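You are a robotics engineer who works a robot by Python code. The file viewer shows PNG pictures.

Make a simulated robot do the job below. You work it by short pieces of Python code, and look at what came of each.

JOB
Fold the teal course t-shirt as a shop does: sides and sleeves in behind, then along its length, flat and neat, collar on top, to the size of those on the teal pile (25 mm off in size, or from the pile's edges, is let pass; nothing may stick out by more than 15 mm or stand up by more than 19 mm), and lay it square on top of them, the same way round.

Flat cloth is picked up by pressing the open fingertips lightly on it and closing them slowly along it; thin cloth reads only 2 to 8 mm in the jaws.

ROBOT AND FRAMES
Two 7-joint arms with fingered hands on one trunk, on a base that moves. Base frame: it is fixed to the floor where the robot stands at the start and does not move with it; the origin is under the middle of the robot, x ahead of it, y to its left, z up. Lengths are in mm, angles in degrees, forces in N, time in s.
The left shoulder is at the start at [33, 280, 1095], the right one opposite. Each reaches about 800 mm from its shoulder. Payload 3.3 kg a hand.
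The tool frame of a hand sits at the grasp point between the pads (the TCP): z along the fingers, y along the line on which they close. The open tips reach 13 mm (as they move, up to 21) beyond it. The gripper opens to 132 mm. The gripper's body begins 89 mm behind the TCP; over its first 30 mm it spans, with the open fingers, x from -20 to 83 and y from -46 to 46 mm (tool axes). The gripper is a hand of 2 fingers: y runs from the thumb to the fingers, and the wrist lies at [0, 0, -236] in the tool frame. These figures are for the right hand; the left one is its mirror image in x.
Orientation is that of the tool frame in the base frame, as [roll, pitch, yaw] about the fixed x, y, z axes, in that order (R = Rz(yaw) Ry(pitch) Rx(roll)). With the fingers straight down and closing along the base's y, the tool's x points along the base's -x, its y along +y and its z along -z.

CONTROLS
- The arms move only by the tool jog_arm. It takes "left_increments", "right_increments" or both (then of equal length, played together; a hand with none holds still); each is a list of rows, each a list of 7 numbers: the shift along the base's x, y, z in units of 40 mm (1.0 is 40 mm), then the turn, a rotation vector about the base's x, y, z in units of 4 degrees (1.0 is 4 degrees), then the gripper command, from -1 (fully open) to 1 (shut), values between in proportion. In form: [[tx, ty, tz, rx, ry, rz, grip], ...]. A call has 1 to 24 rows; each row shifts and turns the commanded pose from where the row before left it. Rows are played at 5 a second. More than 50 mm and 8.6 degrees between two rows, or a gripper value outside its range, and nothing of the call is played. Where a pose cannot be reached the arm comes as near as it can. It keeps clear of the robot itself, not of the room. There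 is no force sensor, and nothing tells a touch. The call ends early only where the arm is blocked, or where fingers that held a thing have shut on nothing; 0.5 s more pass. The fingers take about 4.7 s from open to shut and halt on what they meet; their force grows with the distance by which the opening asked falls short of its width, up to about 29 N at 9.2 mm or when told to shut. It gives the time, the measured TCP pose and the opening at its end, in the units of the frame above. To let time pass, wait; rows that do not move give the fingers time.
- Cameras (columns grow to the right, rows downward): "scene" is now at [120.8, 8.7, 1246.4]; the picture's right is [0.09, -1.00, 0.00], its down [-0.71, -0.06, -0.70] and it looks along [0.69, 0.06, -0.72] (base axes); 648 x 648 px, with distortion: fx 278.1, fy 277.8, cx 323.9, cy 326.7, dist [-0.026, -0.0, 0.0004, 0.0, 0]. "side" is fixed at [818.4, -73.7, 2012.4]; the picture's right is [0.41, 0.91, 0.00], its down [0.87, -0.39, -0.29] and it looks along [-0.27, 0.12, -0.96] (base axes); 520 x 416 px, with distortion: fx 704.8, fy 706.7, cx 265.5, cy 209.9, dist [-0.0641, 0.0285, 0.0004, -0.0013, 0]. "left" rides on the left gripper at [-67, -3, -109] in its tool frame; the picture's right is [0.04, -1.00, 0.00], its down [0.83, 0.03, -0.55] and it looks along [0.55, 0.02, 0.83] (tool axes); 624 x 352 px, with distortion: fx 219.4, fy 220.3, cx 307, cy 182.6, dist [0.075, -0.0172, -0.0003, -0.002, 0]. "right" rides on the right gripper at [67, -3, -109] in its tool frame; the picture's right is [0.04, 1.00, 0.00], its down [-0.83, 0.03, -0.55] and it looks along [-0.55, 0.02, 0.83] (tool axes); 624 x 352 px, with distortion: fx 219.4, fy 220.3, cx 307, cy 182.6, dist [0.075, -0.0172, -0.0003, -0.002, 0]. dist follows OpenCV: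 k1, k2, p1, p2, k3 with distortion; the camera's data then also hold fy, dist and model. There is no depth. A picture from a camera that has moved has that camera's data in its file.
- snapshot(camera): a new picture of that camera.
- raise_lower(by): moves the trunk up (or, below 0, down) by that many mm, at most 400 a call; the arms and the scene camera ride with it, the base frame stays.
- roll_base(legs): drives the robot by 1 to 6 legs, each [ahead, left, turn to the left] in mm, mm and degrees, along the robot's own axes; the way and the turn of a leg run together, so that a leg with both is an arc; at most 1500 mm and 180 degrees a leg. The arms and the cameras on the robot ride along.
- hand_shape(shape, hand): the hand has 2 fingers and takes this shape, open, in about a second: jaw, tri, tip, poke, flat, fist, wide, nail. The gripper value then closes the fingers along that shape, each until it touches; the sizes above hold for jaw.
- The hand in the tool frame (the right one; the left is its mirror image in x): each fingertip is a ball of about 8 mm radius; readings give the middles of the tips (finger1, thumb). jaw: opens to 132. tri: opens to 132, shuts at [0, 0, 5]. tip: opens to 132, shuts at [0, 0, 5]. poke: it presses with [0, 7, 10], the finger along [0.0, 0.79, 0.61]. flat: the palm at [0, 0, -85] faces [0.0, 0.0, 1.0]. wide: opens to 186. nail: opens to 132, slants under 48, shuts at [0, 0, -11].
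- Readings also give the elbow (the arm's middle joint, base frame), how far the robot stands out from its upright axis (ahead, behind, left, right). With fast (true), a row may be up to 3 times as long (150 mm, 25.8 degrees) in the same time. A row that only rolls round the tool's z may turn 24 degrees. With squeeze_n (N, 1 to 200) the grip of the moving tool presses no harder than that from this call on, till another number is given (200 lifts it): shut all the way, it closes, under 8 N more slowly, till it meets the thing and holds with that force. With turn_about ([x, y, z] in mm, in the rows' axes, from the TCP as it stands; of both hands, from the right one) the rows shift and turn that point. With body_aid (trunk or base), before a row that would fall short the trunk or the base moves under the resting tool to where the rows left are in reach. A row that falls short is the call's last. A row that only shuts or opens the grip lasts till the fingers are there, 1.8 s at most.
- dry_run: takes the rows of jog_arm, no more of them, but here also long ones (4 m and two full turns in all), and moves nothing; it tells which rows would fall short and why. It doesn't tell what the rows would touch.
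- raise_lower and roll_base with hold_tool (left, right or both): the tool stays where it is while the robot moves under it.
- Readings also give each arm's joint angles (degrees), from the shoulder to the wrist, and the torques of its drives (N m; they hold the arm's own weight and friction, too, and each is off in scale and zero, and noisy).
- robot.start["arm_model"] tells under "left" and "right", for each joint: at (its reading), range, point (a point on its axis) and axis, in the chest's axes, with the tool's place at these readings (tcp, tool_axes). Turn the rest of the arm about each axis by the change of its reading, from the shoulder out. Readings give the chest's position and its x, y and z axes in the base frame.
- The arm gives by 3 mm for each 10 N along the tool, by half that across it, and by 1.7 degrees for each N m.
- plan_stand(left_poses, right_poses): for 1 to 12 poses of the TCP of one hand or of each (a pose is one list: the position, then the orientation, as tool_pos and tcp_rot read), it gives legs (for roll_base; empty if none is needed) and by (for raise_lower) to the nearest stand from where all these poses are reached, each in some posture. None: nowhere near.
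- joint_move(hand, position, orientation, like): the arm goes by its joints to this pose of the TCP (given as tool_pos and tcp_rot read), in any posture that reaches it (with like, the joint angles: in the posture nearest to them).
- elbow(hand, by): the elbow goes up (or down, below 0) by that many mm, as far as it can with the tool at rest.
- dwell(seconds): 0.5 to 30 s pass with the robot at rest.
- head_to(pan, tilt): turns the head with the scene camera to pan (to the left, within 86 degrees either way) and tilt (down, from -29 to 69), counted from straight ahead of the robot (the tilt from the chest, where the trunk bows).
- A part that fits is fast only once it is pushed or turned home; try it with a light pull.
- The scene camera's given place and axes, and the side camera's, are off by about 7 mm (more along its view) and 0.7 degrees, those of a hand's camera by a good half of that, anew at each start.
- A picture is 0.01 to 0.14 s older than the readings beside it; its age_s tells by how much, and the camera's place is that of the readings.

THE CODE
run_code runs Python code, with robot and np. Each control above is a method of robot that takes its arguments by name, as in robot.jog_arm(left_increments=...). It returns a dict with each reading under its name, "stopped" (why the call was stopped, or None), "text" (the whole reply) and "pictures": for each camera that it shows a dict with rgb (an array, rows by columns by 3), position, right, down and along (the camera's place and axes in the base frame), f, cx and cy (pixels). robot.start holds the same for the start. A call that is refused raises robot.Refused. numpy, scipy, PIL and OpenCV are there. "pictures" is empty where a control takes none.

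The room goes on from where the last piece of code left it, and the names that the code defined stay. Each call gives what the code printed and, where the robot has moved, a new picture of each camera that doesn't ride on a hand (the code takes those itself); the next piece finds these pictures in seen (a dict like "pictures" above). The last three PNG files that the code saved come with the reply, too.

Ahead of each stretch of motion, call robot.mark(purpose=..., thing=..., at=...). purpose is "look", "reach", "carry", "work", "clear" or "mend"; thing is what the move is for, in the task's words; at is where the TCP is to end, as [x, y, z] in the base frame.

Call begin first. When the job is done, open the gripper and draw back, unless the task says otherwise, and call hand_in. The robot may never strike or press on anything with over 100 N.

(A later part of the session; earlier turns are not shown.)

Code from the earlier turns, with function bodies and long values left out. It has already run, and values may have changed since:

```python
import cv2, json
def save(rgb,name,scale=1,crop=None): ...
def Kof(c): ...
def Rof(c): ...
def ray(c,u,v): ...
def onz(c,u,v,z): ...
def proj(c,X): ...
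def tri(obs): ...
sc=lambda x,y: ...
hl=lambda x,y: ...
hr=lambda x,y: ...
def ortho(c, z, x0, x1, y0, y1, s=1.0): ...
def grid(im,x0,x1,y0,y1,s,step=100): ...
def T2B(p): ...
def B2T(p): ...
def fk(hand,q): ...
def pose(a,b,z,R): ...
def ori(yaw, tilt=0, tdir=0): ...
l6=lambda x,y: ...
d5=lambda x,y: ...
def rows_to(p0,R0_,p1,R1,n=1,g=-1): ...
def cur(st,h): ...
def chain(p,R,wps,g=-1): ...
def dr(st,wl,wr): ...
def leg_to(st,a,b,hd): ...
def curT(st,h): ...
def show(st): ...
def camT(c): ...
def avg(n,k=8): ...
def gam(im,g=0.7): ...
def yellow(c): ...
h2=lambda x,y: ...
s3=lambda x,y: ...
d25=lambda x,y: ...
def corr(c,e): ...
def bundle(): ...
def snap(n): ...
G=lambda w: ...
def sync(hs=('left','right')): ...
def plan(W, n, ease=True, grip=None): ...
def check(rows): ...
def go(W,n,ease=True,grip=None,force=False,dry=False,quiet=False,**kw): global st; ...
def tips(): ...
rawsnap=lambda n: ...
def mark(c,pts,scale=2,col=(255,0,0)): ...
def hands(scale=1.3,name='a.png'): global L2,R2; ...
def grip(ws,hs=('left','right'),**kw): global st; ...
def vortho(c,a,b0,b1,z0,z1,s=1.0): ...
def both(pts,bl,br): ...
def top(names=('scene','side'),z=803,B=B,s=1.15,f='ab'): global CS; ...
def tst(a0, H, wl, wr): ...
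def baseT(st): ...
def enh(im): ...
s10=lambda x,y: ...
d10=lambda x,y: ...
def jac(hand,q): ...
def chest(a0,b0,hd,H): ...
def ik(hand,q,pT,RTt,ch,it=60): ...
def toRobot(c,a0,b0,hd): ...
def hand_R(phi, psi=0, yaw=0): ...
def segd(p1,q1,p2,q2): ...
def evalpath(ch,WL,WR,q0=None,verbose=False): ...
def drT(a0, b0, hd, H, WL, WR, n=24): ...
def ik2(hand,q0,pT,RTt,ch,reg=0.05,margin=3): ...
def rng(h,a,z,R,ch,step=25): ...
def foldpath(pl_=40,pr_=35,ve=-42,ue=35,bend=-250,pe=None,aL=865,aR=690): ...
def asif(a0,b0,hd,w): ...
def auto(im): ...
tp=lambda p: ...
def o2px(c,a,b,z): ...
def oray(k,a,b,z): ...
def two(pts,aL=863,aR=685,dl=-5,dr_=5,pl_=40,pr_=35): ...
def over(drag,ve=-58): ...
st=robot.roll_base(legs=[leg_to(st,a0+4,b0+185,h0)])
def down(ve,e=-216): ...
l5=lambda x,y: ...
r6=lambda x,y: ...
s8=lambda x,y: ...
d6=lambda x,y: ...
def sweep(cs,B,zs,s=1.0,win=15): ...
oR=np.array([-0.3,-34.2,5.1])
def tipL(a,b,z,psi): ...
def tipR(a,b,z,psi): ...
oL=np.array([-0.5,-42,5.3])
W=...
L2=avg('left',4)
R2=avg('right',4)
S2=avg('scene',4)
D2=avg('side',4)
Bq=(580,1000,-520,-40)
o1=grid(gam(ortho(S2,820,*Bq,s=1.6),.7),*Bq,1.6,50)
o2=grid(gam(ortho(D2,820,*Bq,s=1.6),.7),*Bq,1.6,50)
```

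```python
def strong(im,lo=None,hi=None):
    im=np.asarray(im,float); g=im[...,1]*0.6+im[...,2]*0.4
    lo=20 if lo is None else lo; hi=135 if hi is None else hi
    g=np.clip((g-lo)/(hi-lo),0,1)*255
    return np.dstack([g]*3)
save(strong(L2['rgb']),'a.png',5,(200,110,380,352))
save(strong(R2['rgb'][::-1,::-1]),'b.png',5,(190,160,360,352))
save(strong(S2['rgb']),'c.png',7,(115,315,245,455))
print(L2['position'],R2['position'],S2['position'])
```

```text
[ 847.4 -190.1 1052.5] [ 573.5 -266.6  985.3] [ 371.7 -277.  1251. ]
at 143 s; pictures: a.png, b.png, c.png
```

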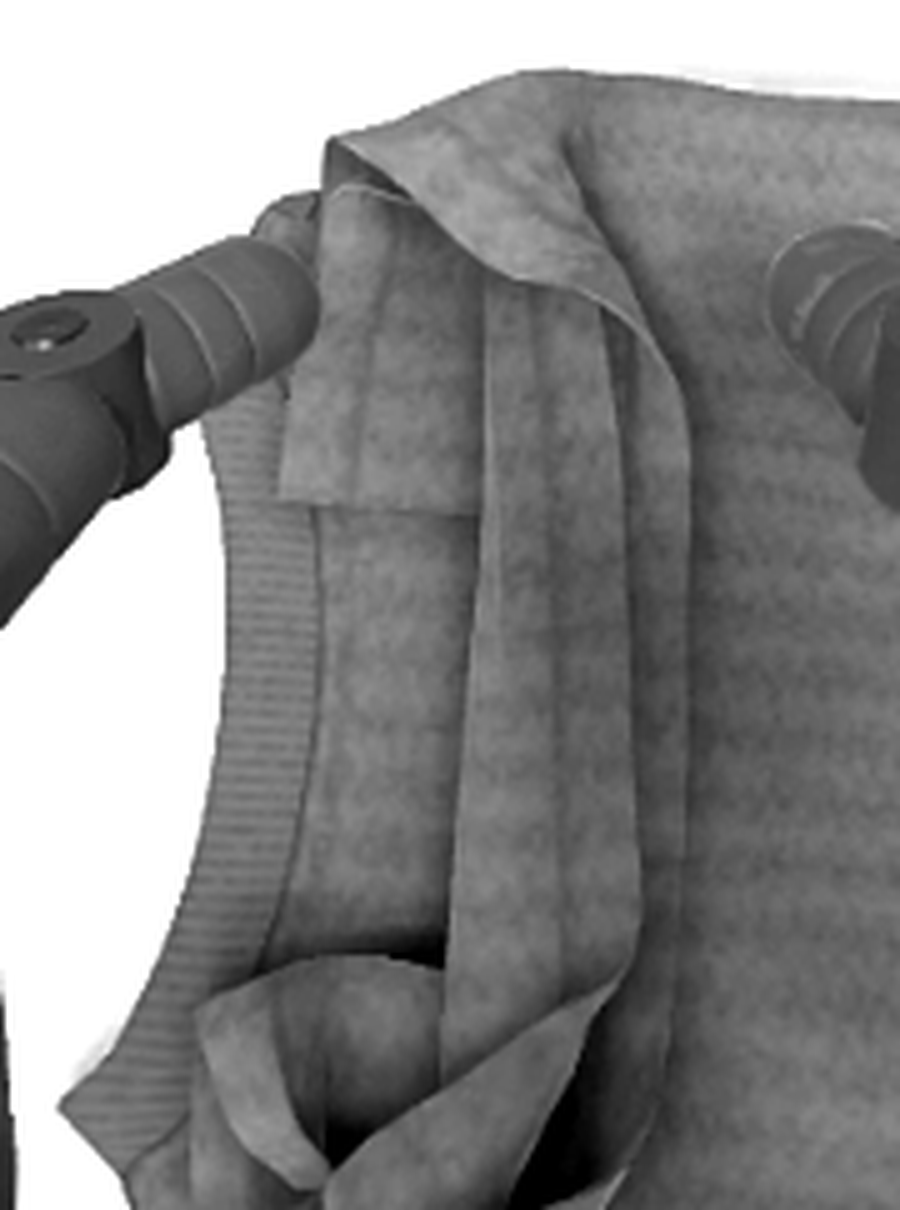

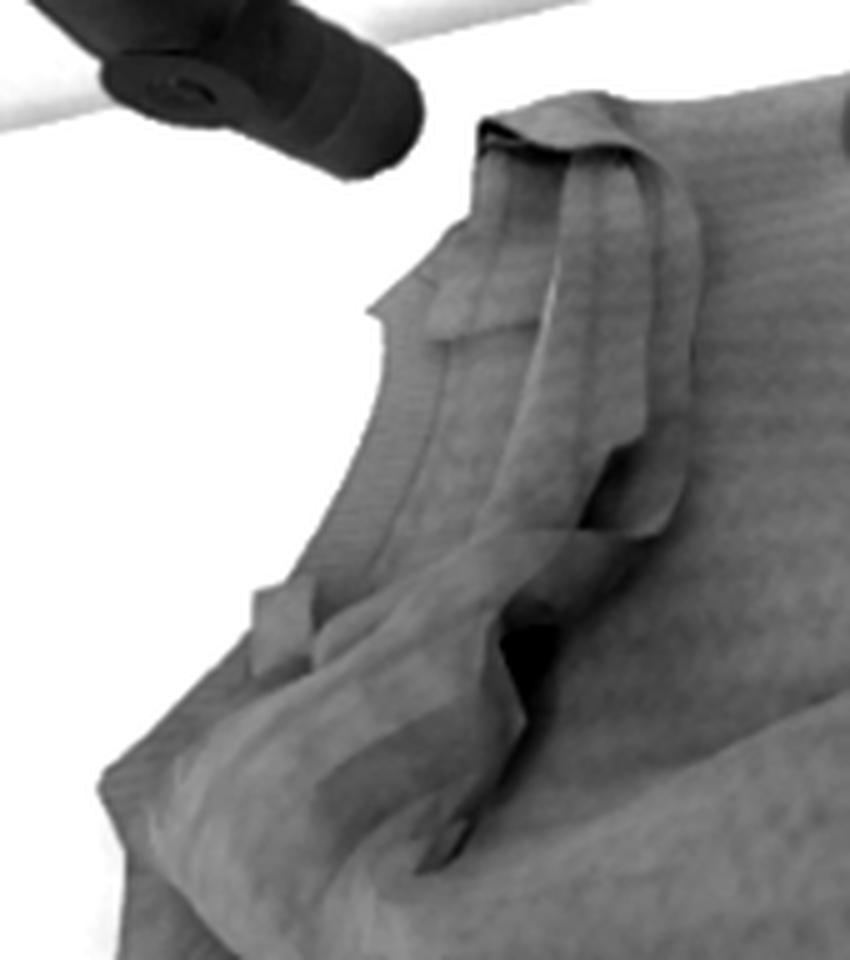

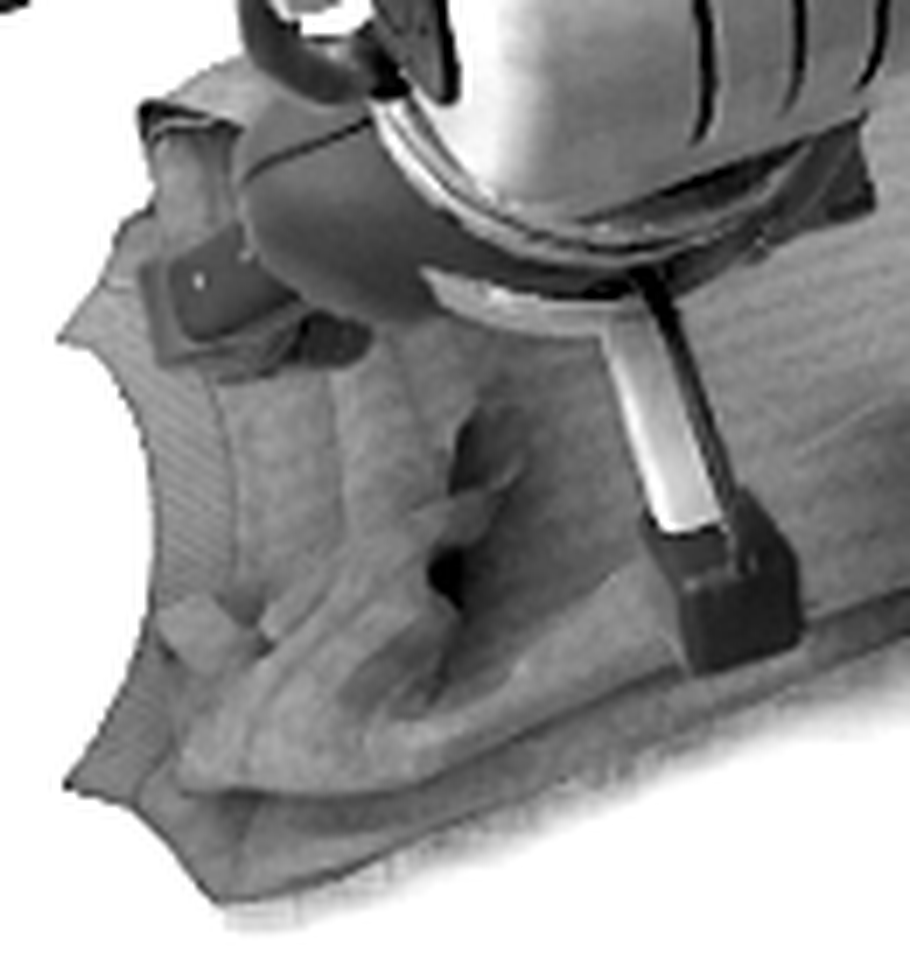

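```python
fl=lambda x,y:(L2,200+x/5-.4,110+y/5-.4)
fr=lambda x,y:(R2,623-(190+x/5-.4),351-(160+y/5-.4))
fs=lambda x,y:(S2,115+x/7-.43,315+y/7-.43)
for n,pts in {'back edge kink':[fl(610,985),fr(612,448),fs(462,420)],'back edge kink2':[fl(635,950),fr(645,432)],'near flap corner':[fl(200,1015),fr(255,595),fs(160,612)],'near flap corner2':[fl(272,985),fr(312,577),fs(205,592)],
  'far flap corner':[fl(280,497),fr(428,340)],'front near cone':[fl(625,1170),fr(655,535),fs(520,465)],'far corner':[fl(330,140),fr(480,122),fs(142,105)],'far cone':[fl(500,270),fr(560,152)],'far cone2':[fl(640,330),fr(640,152)],'collar tip':[fl(60,1105),fr(100,785),fs(65,785)],
  'x1':[fr(500,620),fs(430,570)],'x2':[fr(522,720),fs(460,615)],'x3':[fr(420,872),fs(425,710)],'x4':[fr(152,830),fs(175,780)],'x5':[fr(500,530),fs(420,512)]}.items():
    print(n,tri(pts))
Bq=(640,960,-300,-80)
zs=np.arange(804,856,1.0)
Z,Q=sweep([L2,R2],Bq,zs,s=1.5)
import matplotlib
from matplotlib import cm
col=(cm.turbo((Z-804)/50)[...,:3]*255*(Q>0.35)[...,None]).astype(np.uint8)
o1=grid(strong(ortho(L2,825,*Bq,s=3)).astype(np.uint8),*Bq,3,20);o2=grid(strong(ortho(R2,830,*Bq,s=3)).astype(np.uint8),*Bq,3,20)
save(np.hstack([o1,o2,grid(cv2.resize(col,(o1.shape[1],o1.shape[0])),*Bq,3,20)]),'a.png')
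for a in range(880,720,-20): print(a,[ (int(Z[int((960-a)*1.5),int((-80-b)*1.5)]) if Q[int((960-a)*1.5),int((-80-b)*1.5)]>.35 else 0) for b in range(-150,-290,-10)])
```

```text
back edge kink (array([ 755.8, -218.6,  832.3]), [1.7, 0.5, 1.6])
back edge kink2 (array([ 760.6, -223.7,  829.8]), [1.5, 1.5])
near flap corner (array([ 748.7, -139.5,  819.7]), [0.3, 1.2, 1.4])
near flap corner2 (array([ 751.7, -150.7,  817.4]), [1.6, 1.2, 0.4])
far flap corner (array([ 846.5, -150.5,  805.9]), [0.8, 0.8])
front near cone (array([ 728.3, -225.7,  836.1]), [7.3, 3.4, 4.6])
far corner (array([ 915.3, -166.4,  841.8]), [2.0, 0.7, 1.3])
far cone (array([ 890.5, -196.9,  836.1]), [0.4, 0.4])
far cone2 (array([ 878.1, -224.3,  836.4]), [1.0, 1.0])
collar tip (array([ 726.5, -108.4,  802. ]), [0.3, 0.4, 0.5])
x1 (array([ 708.5, -204.4,  841.7]), [0.6, 0.6])
x2 (array([ 702.7, -205. ,  827.6]), [0.1, 0.1])
x3 (array([ 683. , -191.7,  826.1]), [0.3, 0.3])
x4 (array([ 704.1, -135.4,  815.7]), [0.4, 0.4])
x5 (array([ 712.8, -208.4,  856.5]), [0.2, 0.2])
Traceback (most recent call last):
  File "code70", line 11, in <module>
    import matplotlib
ModuleNotFoundError: No module named 'matplotlib'
at 143 s; pictures: none, as the robot has not moved
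```

```python
Bq=(640,960,-300,-80)
col=(cv2.applyColorMap(np.clip((Z-804)/50*255,0,255).astype(np.uint8),cv2.COLORMAP_TURBO)[...,::-1]*(Q>0.35)[...,None]).astype(np.uint8)
o1=grid(strong(ortho(L2,825,*Bq,s=3)).astype(np.uint8),*Bq,3,20);o2=grid(strong(ortho(R2,830,*Bq,s=3)).astype(np.uint8),*Bq,3,20)
save(np.hstack([o1,o2,grid(cv2.resize(col,(o1.shape[1],o1.shape[0])),*Bq,3,20)]),'a.png')
print('   ',list(range(-150,-290,-10)))
for a in range(880,720,-20): print(a,[ (int(Z[int((960-a)*1.5),int((-80-b)*1.5)]) if Q[int((960-a)*1.5),int((-80-b)*1.5)]>.35 else 0) for b in range(-150,-290,-10)])
tips()
```

```text
[-150, -160, -170, -180, -190, -200, -210, -220, -230, -240, -250, -260, -270, -280]
880 [818, 819, 812, 0, 826, 824, 836, 836, 837, 814, 817, 0, 0, 0]
860 [809, 810, 810, 819, 821, 823, 823, 822, 821, 822, 816, 817, 853, 853]
840 [805, 806, 807, 820, 821, 822, 822, 820, 819, 818, 816, 817, 818, 818]
820 [804, 804, 0, 819, 819, 819, 823, 821, 820, 819, 818, 818, 818, 817]
800 [804, 804, 0, 819, 818, 818, 823, 823, 823, 823, 820, 818, 817, 816]
780 [804, 0, 0, 819, 818, 818, 825, 825, 823, 821, 818, 817, 816, 816]
760 [808, 809, 0, 0, 0, 0, 810, 810, 810, 819, 818, 817, 816, 816]
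740 [840, 0, 830, 830, 831, 829, 829, 829, 825, 825, 820, 820, 820, 819]
  left tool [[-0.1, 32.9, 4.5], [0.0, -34.2, 3.7]] T [[867.6, -167.4, 928.3], [867.0, -234.2, 934.8]] off cmd [-0.3  0.2 -0.4] tq [9.46, 0.51, 6.06, -1.11, 0.29, -0.47, -0.04]
  right tool [[0.3, 33.3, 4.4], [0.2, -33.6, 5.4]] T [[692.8, -217.1, 940.4], [693.1, -281.5, 922.5]] off cmd [ 0.3 -0.2  0.5] tq [11.33, 3.48, 4.76, -2.75, 0.23, -0.47, -0.04]
at 143 s; pictures: a.png
```

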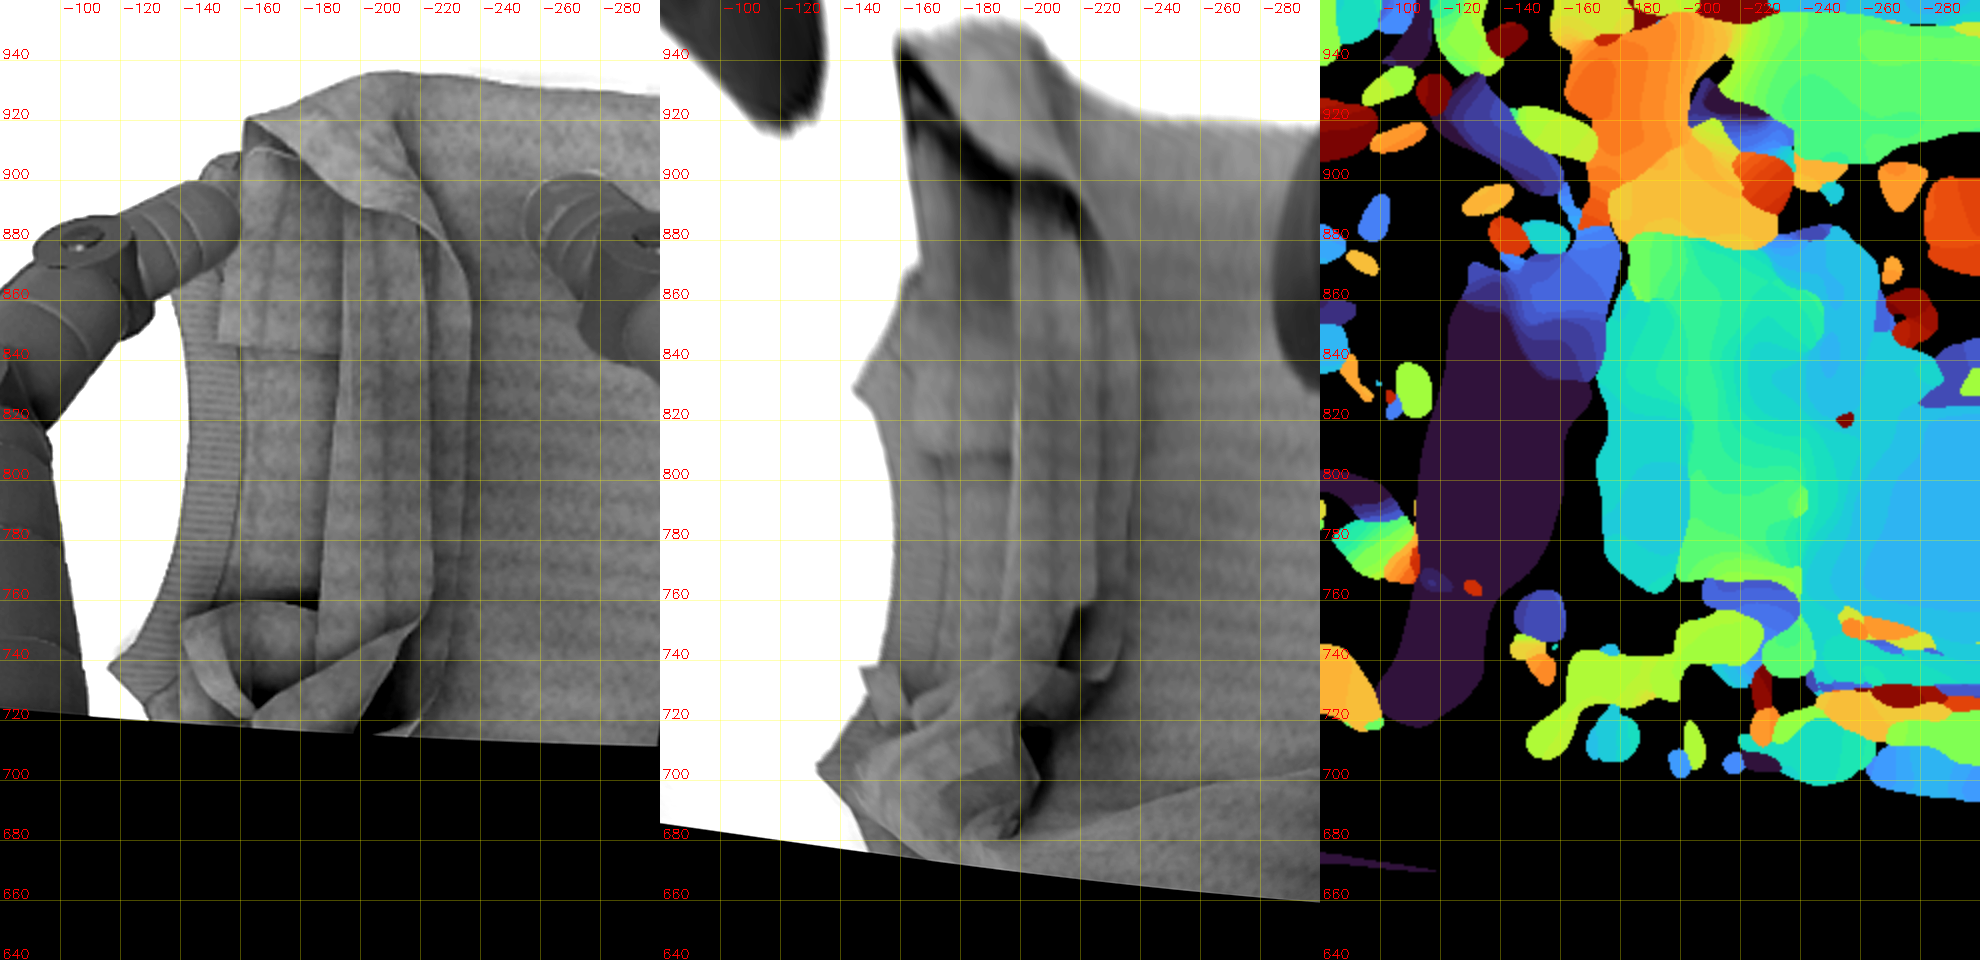

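```python
print(oL,oR)
oL=np.array([0,-42.,4.0]); oR=np.array([0.2,-41.7,5.3])
def tL(a,b,z,psi,phi=38): R=hand_R(phi,psi);return (np.array([a,b,z])-R@oL,R)
def tR(a,b,z,psi,phi=38): R=hand_R(phi,psi);return (np.array([a,b,z])-R@oR,R)
WL0=[tL(893,-268,860,-12),tL(893,-256,831,-15)]
WR0=[tR(717,-268,862,-15),tR(717,-254,830,-16)]
WL1=[tL(886,-228,829,-16),tL(874,-195,832,-18),tL(870,-160,829,-20),tL(870,-120,826,-22)]
WR1=[tR(724,-222,829,-20),tR(744,-190,832,-25),tR(750,-155,829,-30),tR(750,-118,826,-35)]
WL2=[tL(872,-105,860,-20),([850,-130,940],hand_R(38,0))]
WR2=[tR(735,-108,862,-36),([690,-190,945],hand_R(36,-24))]
go({'left':WL0+WL1+WL2,'right':WR0+WR1+WR2},24,ease=False,dry=True,grip={'left':G(66),'right':G(66)})
```

```text
[ -0.5 -42.    5.3] [ -0.3 -34.2   5.1]
{'left': (np.float64(19.9), np.float64(3.6)), 'right': (np.float64(29.1), np.float64(2.6))} right hand would fall short: row 10, 11, 12, 13, 14, 15, 16, 18 (row 10: the arm would meet the robot's body; short by 18.0 mm and 2.0 degrees; another posture of the arm reaches the last pose; with body_aid the robot looks for a place from which the rows are in reach)
at 143 s; pictures: scene, side
```

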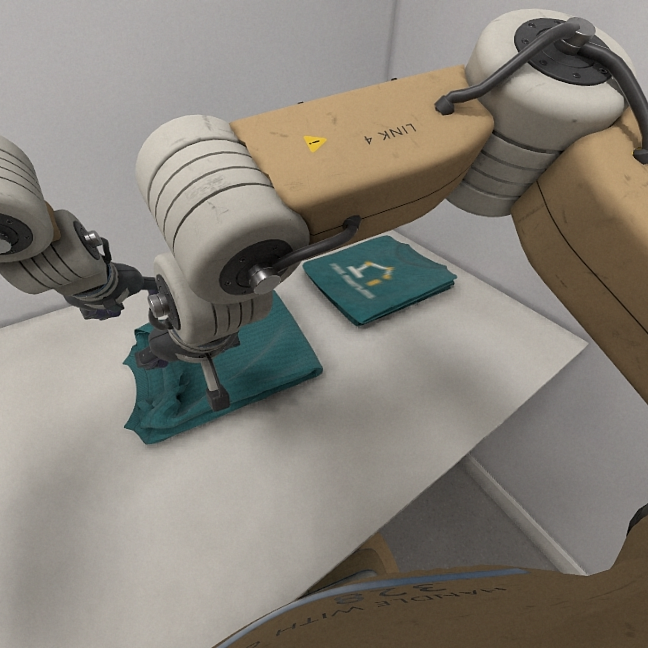

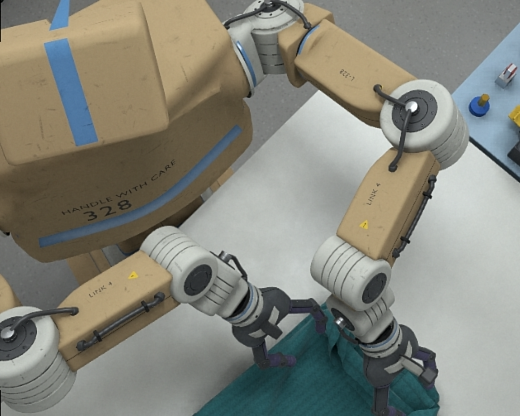

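```python
def trial(phiR,psR,phiL=38,psL=(-12,-15,-16,-18,-20,-22),only=None,aR=(717,717,724,744,750,750)):
    WL=[tL(a,b,z,p,phiL) for (a,b,z),p in zip([(893,-268,860),(893,-256,831),(886,-228,829),(874,-195,832),(870,-160,829),(870,-120,826)],psL)]
    WR=[tR(a,b,z,p,phiR) for a,(b,z),p in zip(aR,[(-268,862),(-254,830),(-222,829),(-190,832),(-155,829),(-118,826)],psR)]
    W={'left':WL,'right':WR}
    if only: W={only:W[only]}
    print(phiR,psR,phiL,only,end=' ')
    return go(W,18,ease=False,dry=True,grip={'left':G(66),'right':G(66)})
trial(33,(-15,-16,-20,-25,-30,-35))
trial(38,(-20,-24,-28,-33,-38,-42))
trial(33,(-20,-24,-28,-33,-38,-42))
trial(28,(-20,-24,-28,-33,-38,-42))
trial(33,(-20,-24,-28,-33,-38,-42),psL=(0,0,0,0,0,0))
trial(33,(-15,-16,-20,-25,-30,-35),psL=(0,0,0,0,0,0))
```

```text
33 (-15, -16, -20, -25, -30, -35) 38 None {'left': (np.float64(16.1), np.float64(2.9)), 'right': (np.float64(17.4), np.float64(2.1))} right hand would fall short: row 12, 13, 14, 15, 16, 17, 18 (row 12: the arm would meet the robot's body; short by 13.0 mm and 2.0 degrees; no clear posture reaches the last pose from here; it does with the base 71.0 mm ahead and 71.0 to the left; it does with the tool turned by [13.0, 1.0, 7.0] degrees about the base axes; with
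38 (-20, -24, -28, -33, -38, -42) 38 None {'left': (np.float64(15.8), np.float64(2.9)), 'right': (np.float64(16.9), np.float64(2.1))} right hand would fall short: row 17, 18 (row 17: the arm would meet the robot's body; short by 6.0 mm and 1.0 degrees; no clear posture reaches the last pose from here; it does with the base 71.0 mm ahead and 71.0 to the left; it does with the tool turned by [6.0, 7.0, 12.0] degrees about the base axes; with body_aid the robot l
33 (-20, -24, -28, -33, -38, -42) 38 None {'left': (np.float64(15.8), np.float64(2.9)), 'right': (np.float64(16.9), np.float64(2.1))} right hand would fall short: row 17, 18 (row 17: the arm would meet the robot's body; short by 6.0 mm and 1.0 degrees; no clear posture reaches the last pose from here; it does with the base 71.0 mm ahead and 71.0 to the left; it does with the tool turned by [7.0, 7.0, 11.0] degrees about the base axes; with body_aid the robot l
28 (-20, -24, -28, -33, -38, -42) 38 None {'left': (np.float64(15.8), np.float64(2.9)), 'right': (np.float64(16.9), np.float64(2.1))} right hand would fall short: row 16, 17, 18 (row 16: the arm would meet the robot's body; short by 7.0 mm and 1.0 degrees; no clear posture reaches the last pose from here; it does with the base 71.0 mm ahead and 71.0 to the left; it does with the tool turned by [14.0, 1.0, 5.0] degrees about the base axes; with body_aid the rob
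33 (-20, -24, -28, -33, -38, -42) 38 None {'left': (np.float64(17.7), np.float64(0.9)), 'right': (np.float64(17.5), np.float64(2.0))} right hand would fall short: row 16, 17, 18 (row 16: the arm would meet the robot's body; short by 5.0 mm and 1.0 degrees; no clear posture reaches the last pose from here; it does with the base 71.0 mm ahead and 71.0 to the left; it does with the tool turned by [7.0, 7.0, 11.0] degrees about the base axes; with body_aid the rob
33 (-15, -16, -20, -25, -30, -35) 38 None {'left': (np.float64(18.1), np.float64(1.0)), 'right': (np.float64(17.7), np.float64(2.0))} right hand would fall short: row 12, 13, 14, 15, 16, 17, 18 (row 12: the arm would meet the robot's body; short by 15.0 mm and 2.0 degrees; no clear posture reaches the last pose from here; it does with the base 71.0 mm ahead and 71.0 to the left; it does with the tool turned by [13.0, 1.0, 7.0] degrees about the base axes; with
at 143 s; pictures: scene, side
```

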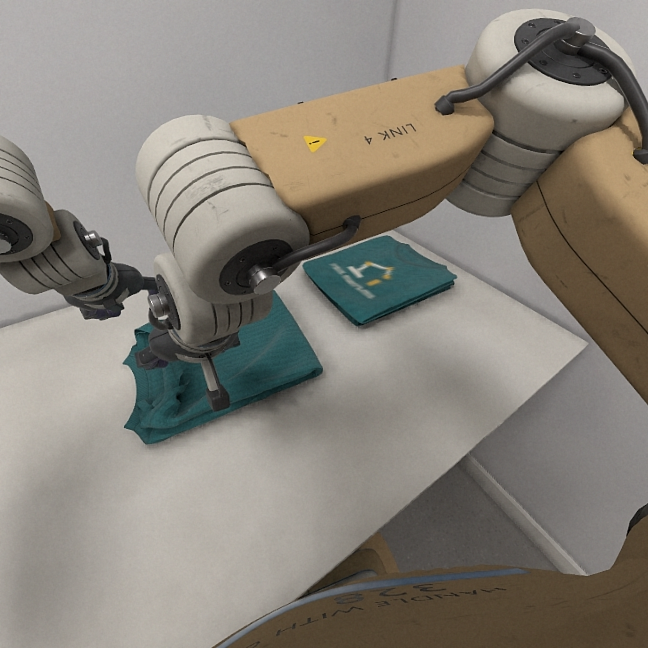

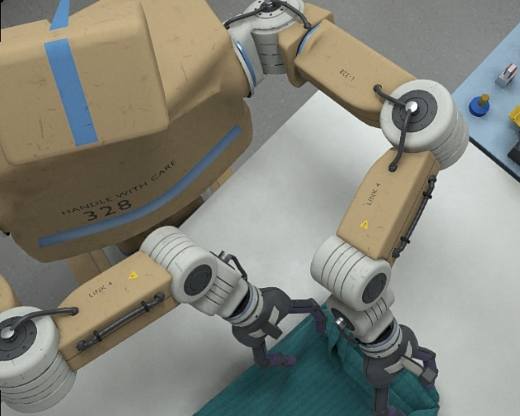

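```python
WLa=[([845,-200,925],hand_R(39,0)),tL(770,-262,885,-6),tL(716,-262,850,-10),tL(714,-248,830,-10)]
WRa=[([690,-330,935],hand_R(35,-6)),([690,-400,930],hand_R(35,0)),([690,-430,925],hand_R(35,2)),([690,-440,922],hand_R(35,2))]
WLb=[tL(724,-218,828,-10),tL(755,-196,826.5,-11),tL(810,-184,826,-12),tL(862,-176,827,-13),tL(886,-150,829,-14),tL(890,-118,832,-15)]
WLc=[tL(880,-105,865,-12),([815,-150,945],hand_R(38,4))]
go({'left':WLa,'right':WRa},10,dry=True,grip={'left':G(66),'right':G(55)})
go({'left':WLa+WLb+WLc,'right':WRa+[WRa[-1]]*8},24,dry=True,grip={'left':G(66),'right':G(55)})
```

```text
{'left': (np.float64(35.2), np.float64(2.1)), 'right': (np.float64(29.4), np.float64(3.4))} every row is in reach
{'left': (np.float64(37.2), np.float64(4.1)), 'right': (np.float64(29.1), np.float64(3.2))} every row is in reach
at 143 s; pictures: scene, side
```

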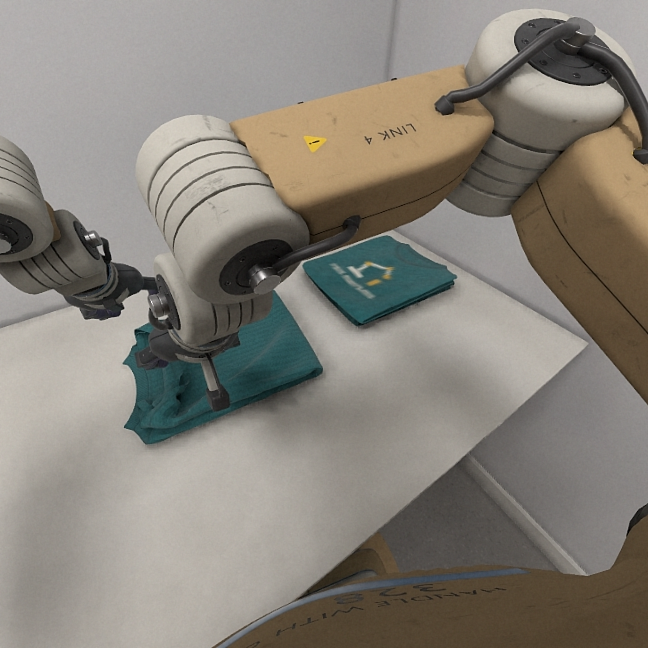

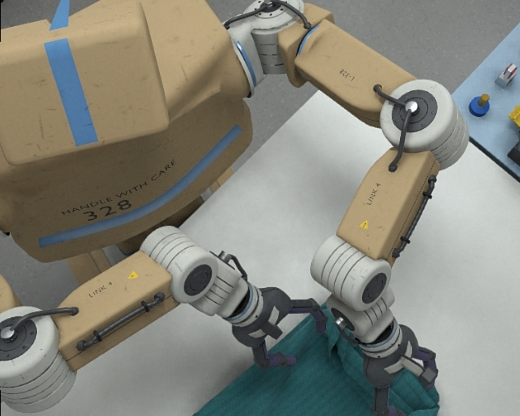

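```python
robot.mark(purpose='mend',thing='rolled-back hem of the teal t-shirt',at=list(T2B(WLa[2][0])))
go({'left':WLa[:2]+[tL(716,-258,852,-10)],'right':[WRa[0],WRa[1],WRa[3]]},9,grip={'left':G(66),'right':G(55)})
tips()
L3=avg('left',3);R3=avg('right',3);S3=avg('scene',3)
save(strong(L3['rgb']),'a.png',3,(130,30,480,352))
save(strong(S3['rgb']),'b.png',5,(110,280,290,455))
save(gam(R3['rgb'][::-1,::-1],.7),'c.png',1.7)
```

```text
{'left': (np.float64(35.6), np.float64(2.2)), 'right': (np.float64(30.0), np.float64(3.5))} every row is in reach
stopped None clock 145.7 base T [ 256.3 -225.4  -14.7] chest [ 275.9 -230.5 1095.8] travel [-378.0, 383.0] pitch 3.8
  left [ 713.2 -216.7  862.5] z [ 62.  13. -78.] y [ 0. 99. 17.] gap 65.4 q [ 124.3  -12.6 -119.4  109.1  -78.9   -5.3  -51.9] elb [ 579.1 -110.  1226. ]
  right [ 690.  -439.5  922.4] z [ 57.  -3. -82.] y [  0. 100.  -4.] gap 54.5 q [ 123.4   13.7 -105.8  113.7  -69.7  -12.    84.7] elb [ 455.7 -610.6 1233. ]
  left tool [[-0.1, 39.9, 5.2], [0.2, -42.4, 4.3]] T [[716.6, -176.7, 865.2], [715.6, -257.9, 851.9]] off cmd [-0.3  0.5  0.1] tq [7.4, 3.68, 4.68, -0.39, -1.15, -0.36, 0.03]
  right tool [[-0.3, 34.8, 4.9], [0.9, -36.2, 5.1]] T [[693.2, -404.8, 917.3], [692.2, -475.8, 919.1]] off cmd [0.  0.5 0.4] tq [12.58, 2.19, 4.68, -2.09, 0.05, -0.47, -0.06]
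at 146 s; pictures: scene, side, a.png, b.png, c.png
```

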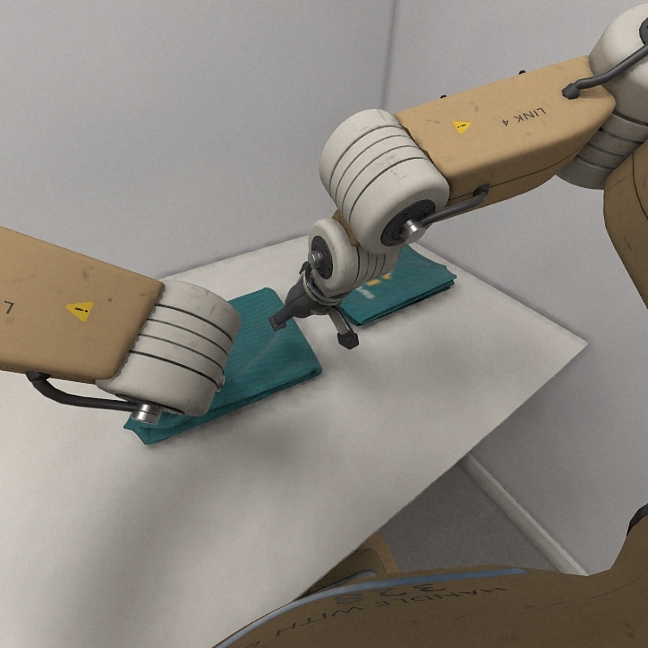

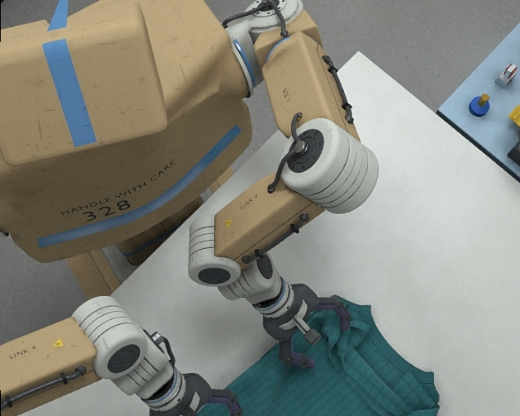

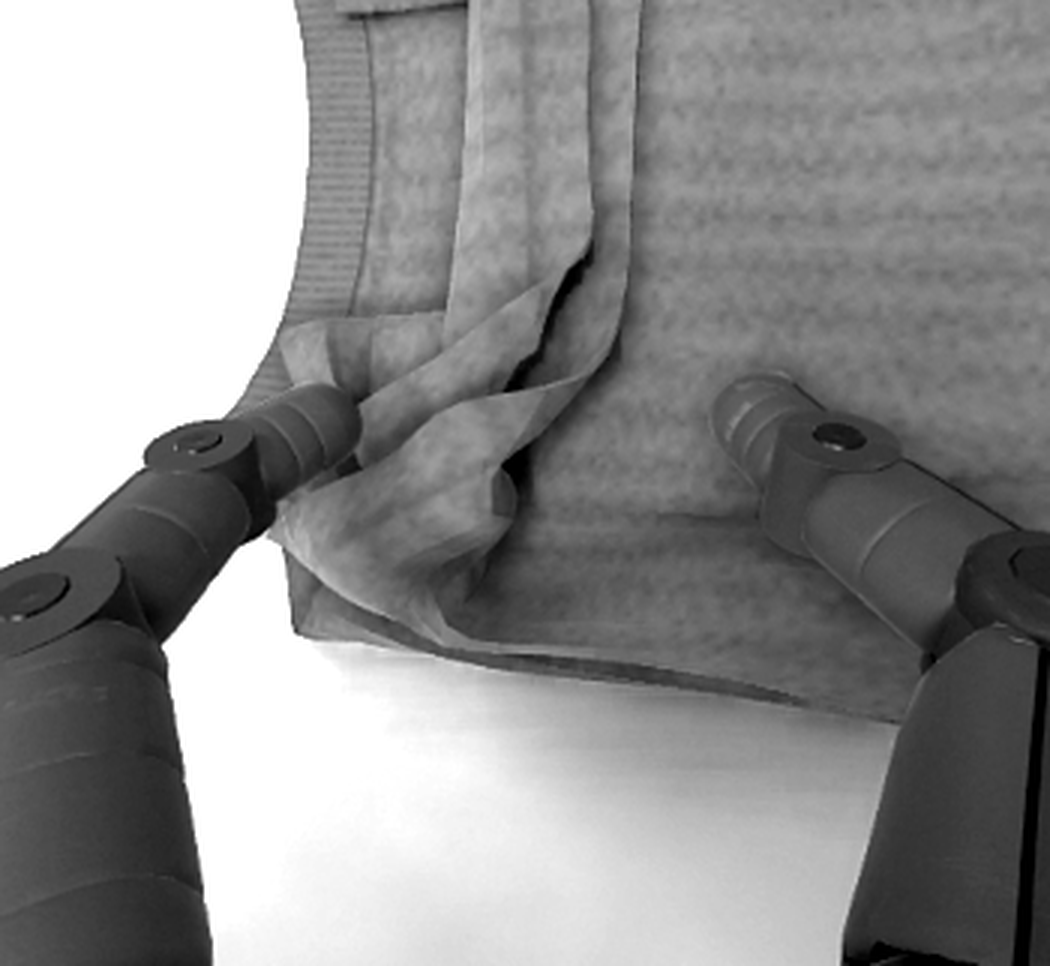

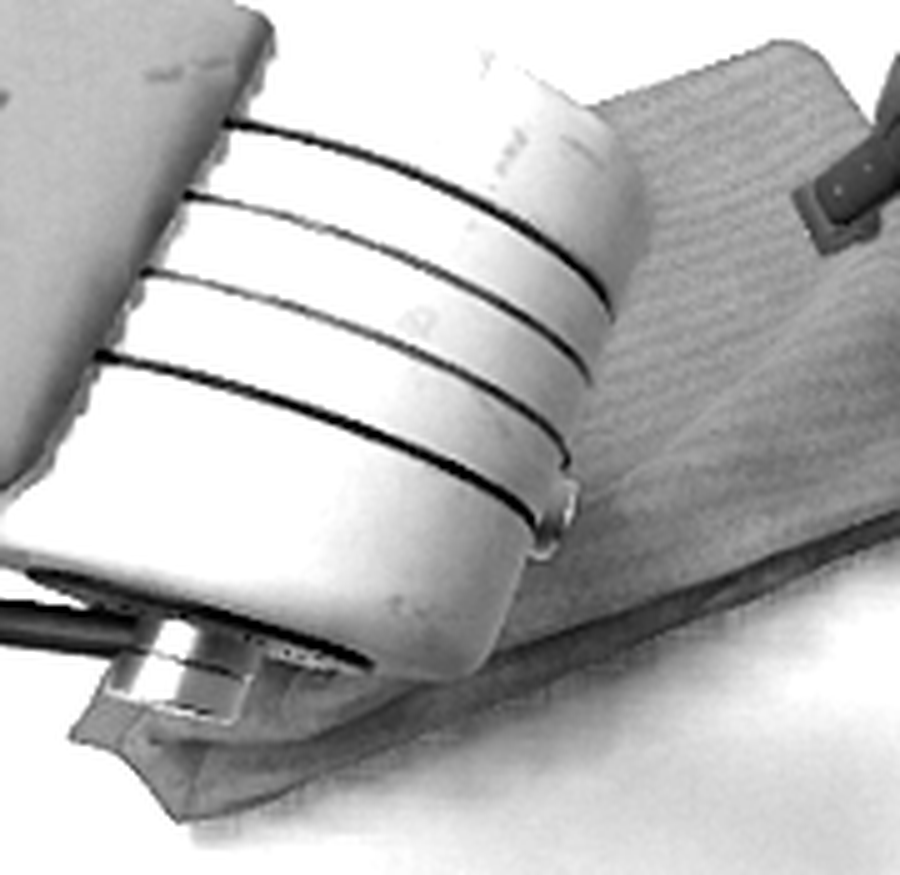

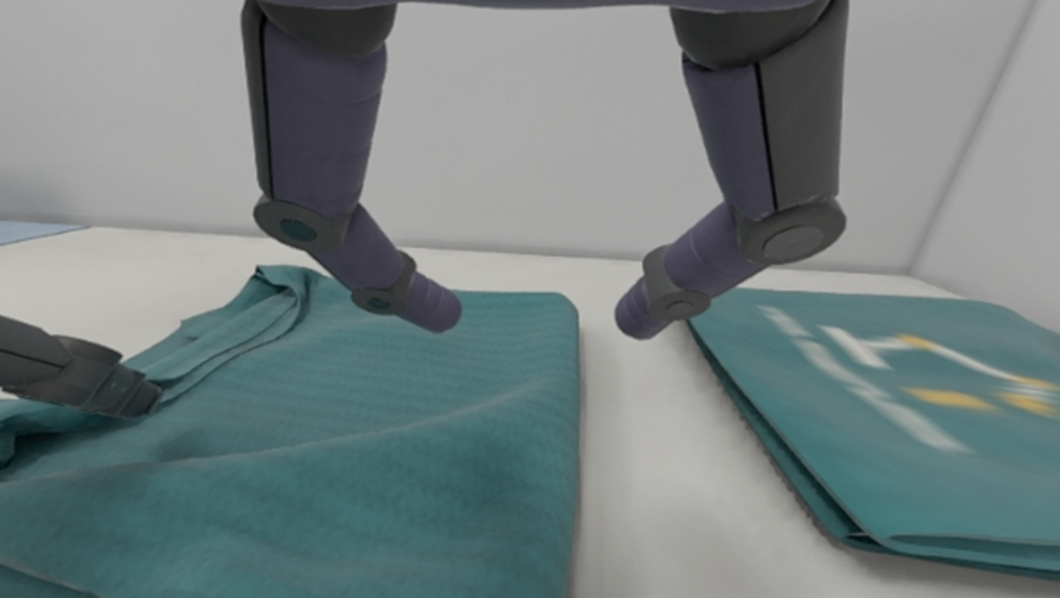

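```python
Bq=(650,830,-300,-100)
o=grid(strong(ortho(L3,829,*Bq,s=5)).astype(np.uint8),*Bq,5,20)
for a,b in [(714,-248),(724,-218),(755,-196),(810,-184)]:
    cv2.circle(o,(int((Bq[3]-b)*5),int((Bq[1]-a)*5)),40,(255,0,0),1)
save(o,'a.png')
f3=lambda x,y:(L3,130+x/3-.33,30+y/3-.33)
for n,pts in {'hole top':[f3(502,465),fr(500,620),fs(430,570)],'x2':[f3(515,510),fr(522,720)],'x3':[f3(465,605),fr(420,872)],'edge':[f3(585,378),fr(640,535)],'edge2':[f3(455,402),fr(500,530)],'corner':[f3(272,537),fr(152,830)]}.items(): print(n,tri(pts))
Bq=(660,860,-300,-100)
Z,Q=sweep([L3,R2],Bq,zs,s=1.5)
print('   ',list(range(-150,-290,-10)))
for a in range(840,665,-10): print(a,[ (int(Z[int((860-a)*1.5),int((-100-b)*1.5)]) if Q[int((860-a)*1.5),int((-100-b)*1.5)]>.35 else 0) for b in range(-150,-290,-10)])
```

```text
hole top (array([ 709.8, -203.9,  840.3]), [0.1, 0.6, 0.6])
x2 (array([ 700.3, -205.3,  830.7]), [0.9, 0.9])
x3 (array([ 679.1, -193.6,  832.3]), [0.8, 0.8])
edge (array([ 729.5, -223.6,  833.7]), [2.1, 2.1])
edge2 (array([ 723.3, -199.7,  847.1]), [4.1, 4.1])
corner (array([ 694.9, -143.8,  828.6]), [1.2, 1.2])
    [-150, -160, -170, -180, -190, -200, -210, -220, -230, -240, -250, -260, -270, -280]
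840 [818, 807, 808, 810, 811, 810, 807, 807, 806, 0, 0, 817, 819, 820]
830 [823, 804, 808, 810, 812, 812, 808, 812, 813, 813, 804, 843, 821, 823]
820 [804, 804, 804, 813, 815, 817, 822, 816, 816, 816, 817, 844, 0, 0]
810 [804, 836, 845, 817, 818, 820, 822, 818, 818, 818, 819, 819, 818, 817]
800 [804, 804, 848, 819, 819, 822, 811, 812, 820, 820, 820, 818, 817, 817]
790 [804, 855, 855, 820, 819, 823, 824, 819, 821, 821, 820, 818, 817, 816]
780 [804, 804, 0, 819, 818, 824, 825, 823, 822, 820, 818, 817, 817, 816]
770 [804, 0, 0, 818, 820, 825, 828, 828, 824, 819, 818, 817, 817, 816]
760 [804, 0, 818, 819, 821, 828, 829, 829, 827, 819, 818, 818, 817, 817]
750 [0, 0, 804, 820, 820, 828, 827, 827, 823, 820, 820, 819, 819, 818]
740 [0, 0, 830, 0, 832, 0, 827, 827, 825, 823, 821, 821, 820, 820]
730 [0, 830, 831, 853, 0, 0, 0, 828, 853, 852, 0, 822, 0, 820]
720 [0, 836, 854, 855, 847, 835, 834, 829, 828, 817, 0, 0, 0, 0]
710 [0, 837, 838, 838, 835, 835, 835, 830, 830, 832, 0, 0, 0, 0]
700 [830, 837, 838, 0, 843, 836, 826, 830, 831, 831, 831, 0, 0, 0]
690 [0, 822, 804, 0, 845, 827, 827, 830, 831, 832, 0, 0, 0, 0]
680 [818, 823, 825, 804, 0, 0, 808, 829, 829, 829, 816, 0, 0, 0]
670 [821, 824, 825, 0, 0, 848, 0, 829, 828, 829, 829, 831, 0, 0]
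at 146 s; pictures: a.png
```

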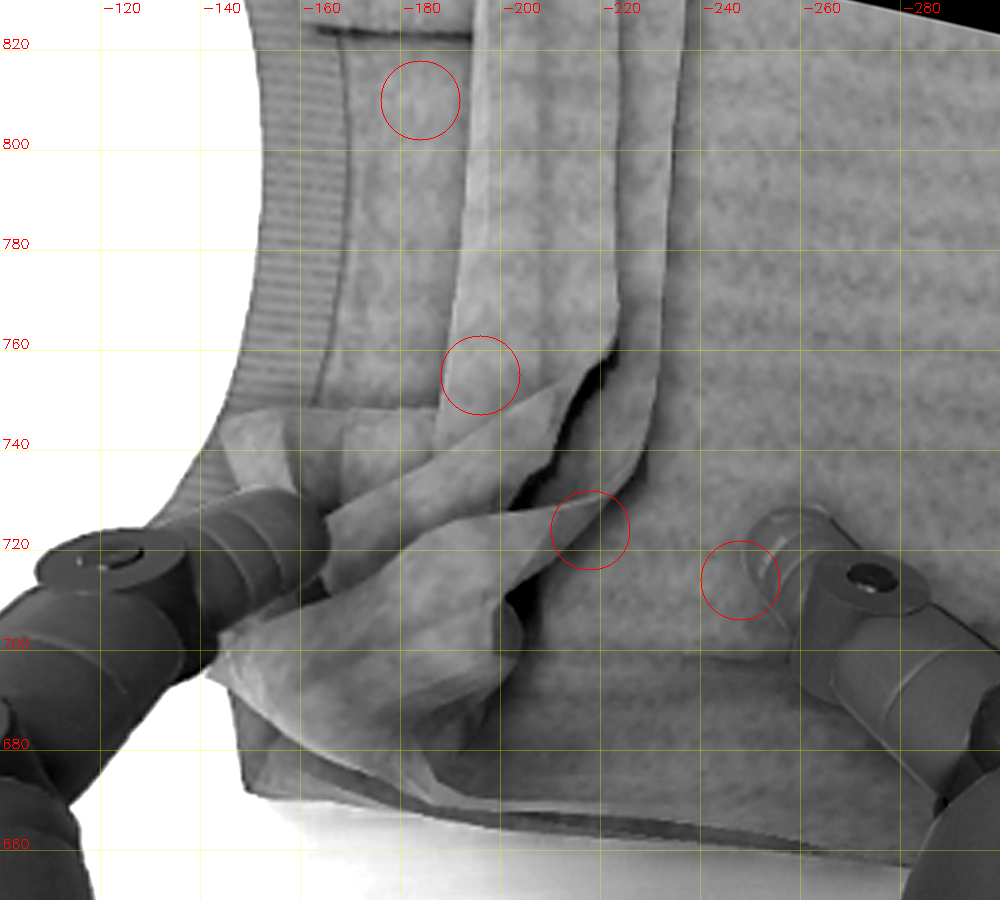

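```python
WLb=[tL(716,-244,832,-8),tL(720,-212,830,-8),tL(735,-186,829,-8),tL(770,-180,826,-9),tL(815,-180,825,-10),tL(860,-176,826,-11),tL(885,-152,828,-12),tL(890,-120,831,-12)]
WLc=[tL(880,-112,865,-8),([820,-150,935],hand_R(38,4))]
robot.mark(purpose='mend',thing='rolled-back hem of the teal t-shirt',at=list(T2B(WLb[-1][0])))
go({'left':WLb+WLc},18)
L3=avg('left',3);R3=avg('right',3);S3=avg('scene',3)
save(strong(L3['rgb']),'a.png',3,(150,30,500,352))
save(strong(S3['rgb']),'b.png',5,(110,280,330,455))
save(gam(R3['rgb'][::-1,::-1],.7),'c.png',1.7)
```

```text
{'left': (np.float64(31.6), np.float64(3.2))} every row is in reach
stopped None clock 149.8 base T [ 256.6 -224.5  -14.7] chest [ 276.3 -229.6 1094.9] travel [-378.0, 383.0] pitch 3.8
  left [ 820.3 -149.1  934.7] z [ 62.  -6. -78.] y [ -0. 100.  -8.] gap 65.4 q [ 128.    21.6 -116.4  109.5  -70.5  -12.6  -78.5] elb [ 614.3   57.5 1243. ]
  right [ 690.2 -438.8  922.5] z [ 57.  -3. -82.] y [  0. 100.  -4.] gap 54.5 q [ 123.6   13.8 -105.7  113.8  -69.7  -11.8   84.7] elb [ 455.3 -611.5 1233. ]
at 150 s; pictures: scene, side, a.png, b.png, c.png
```

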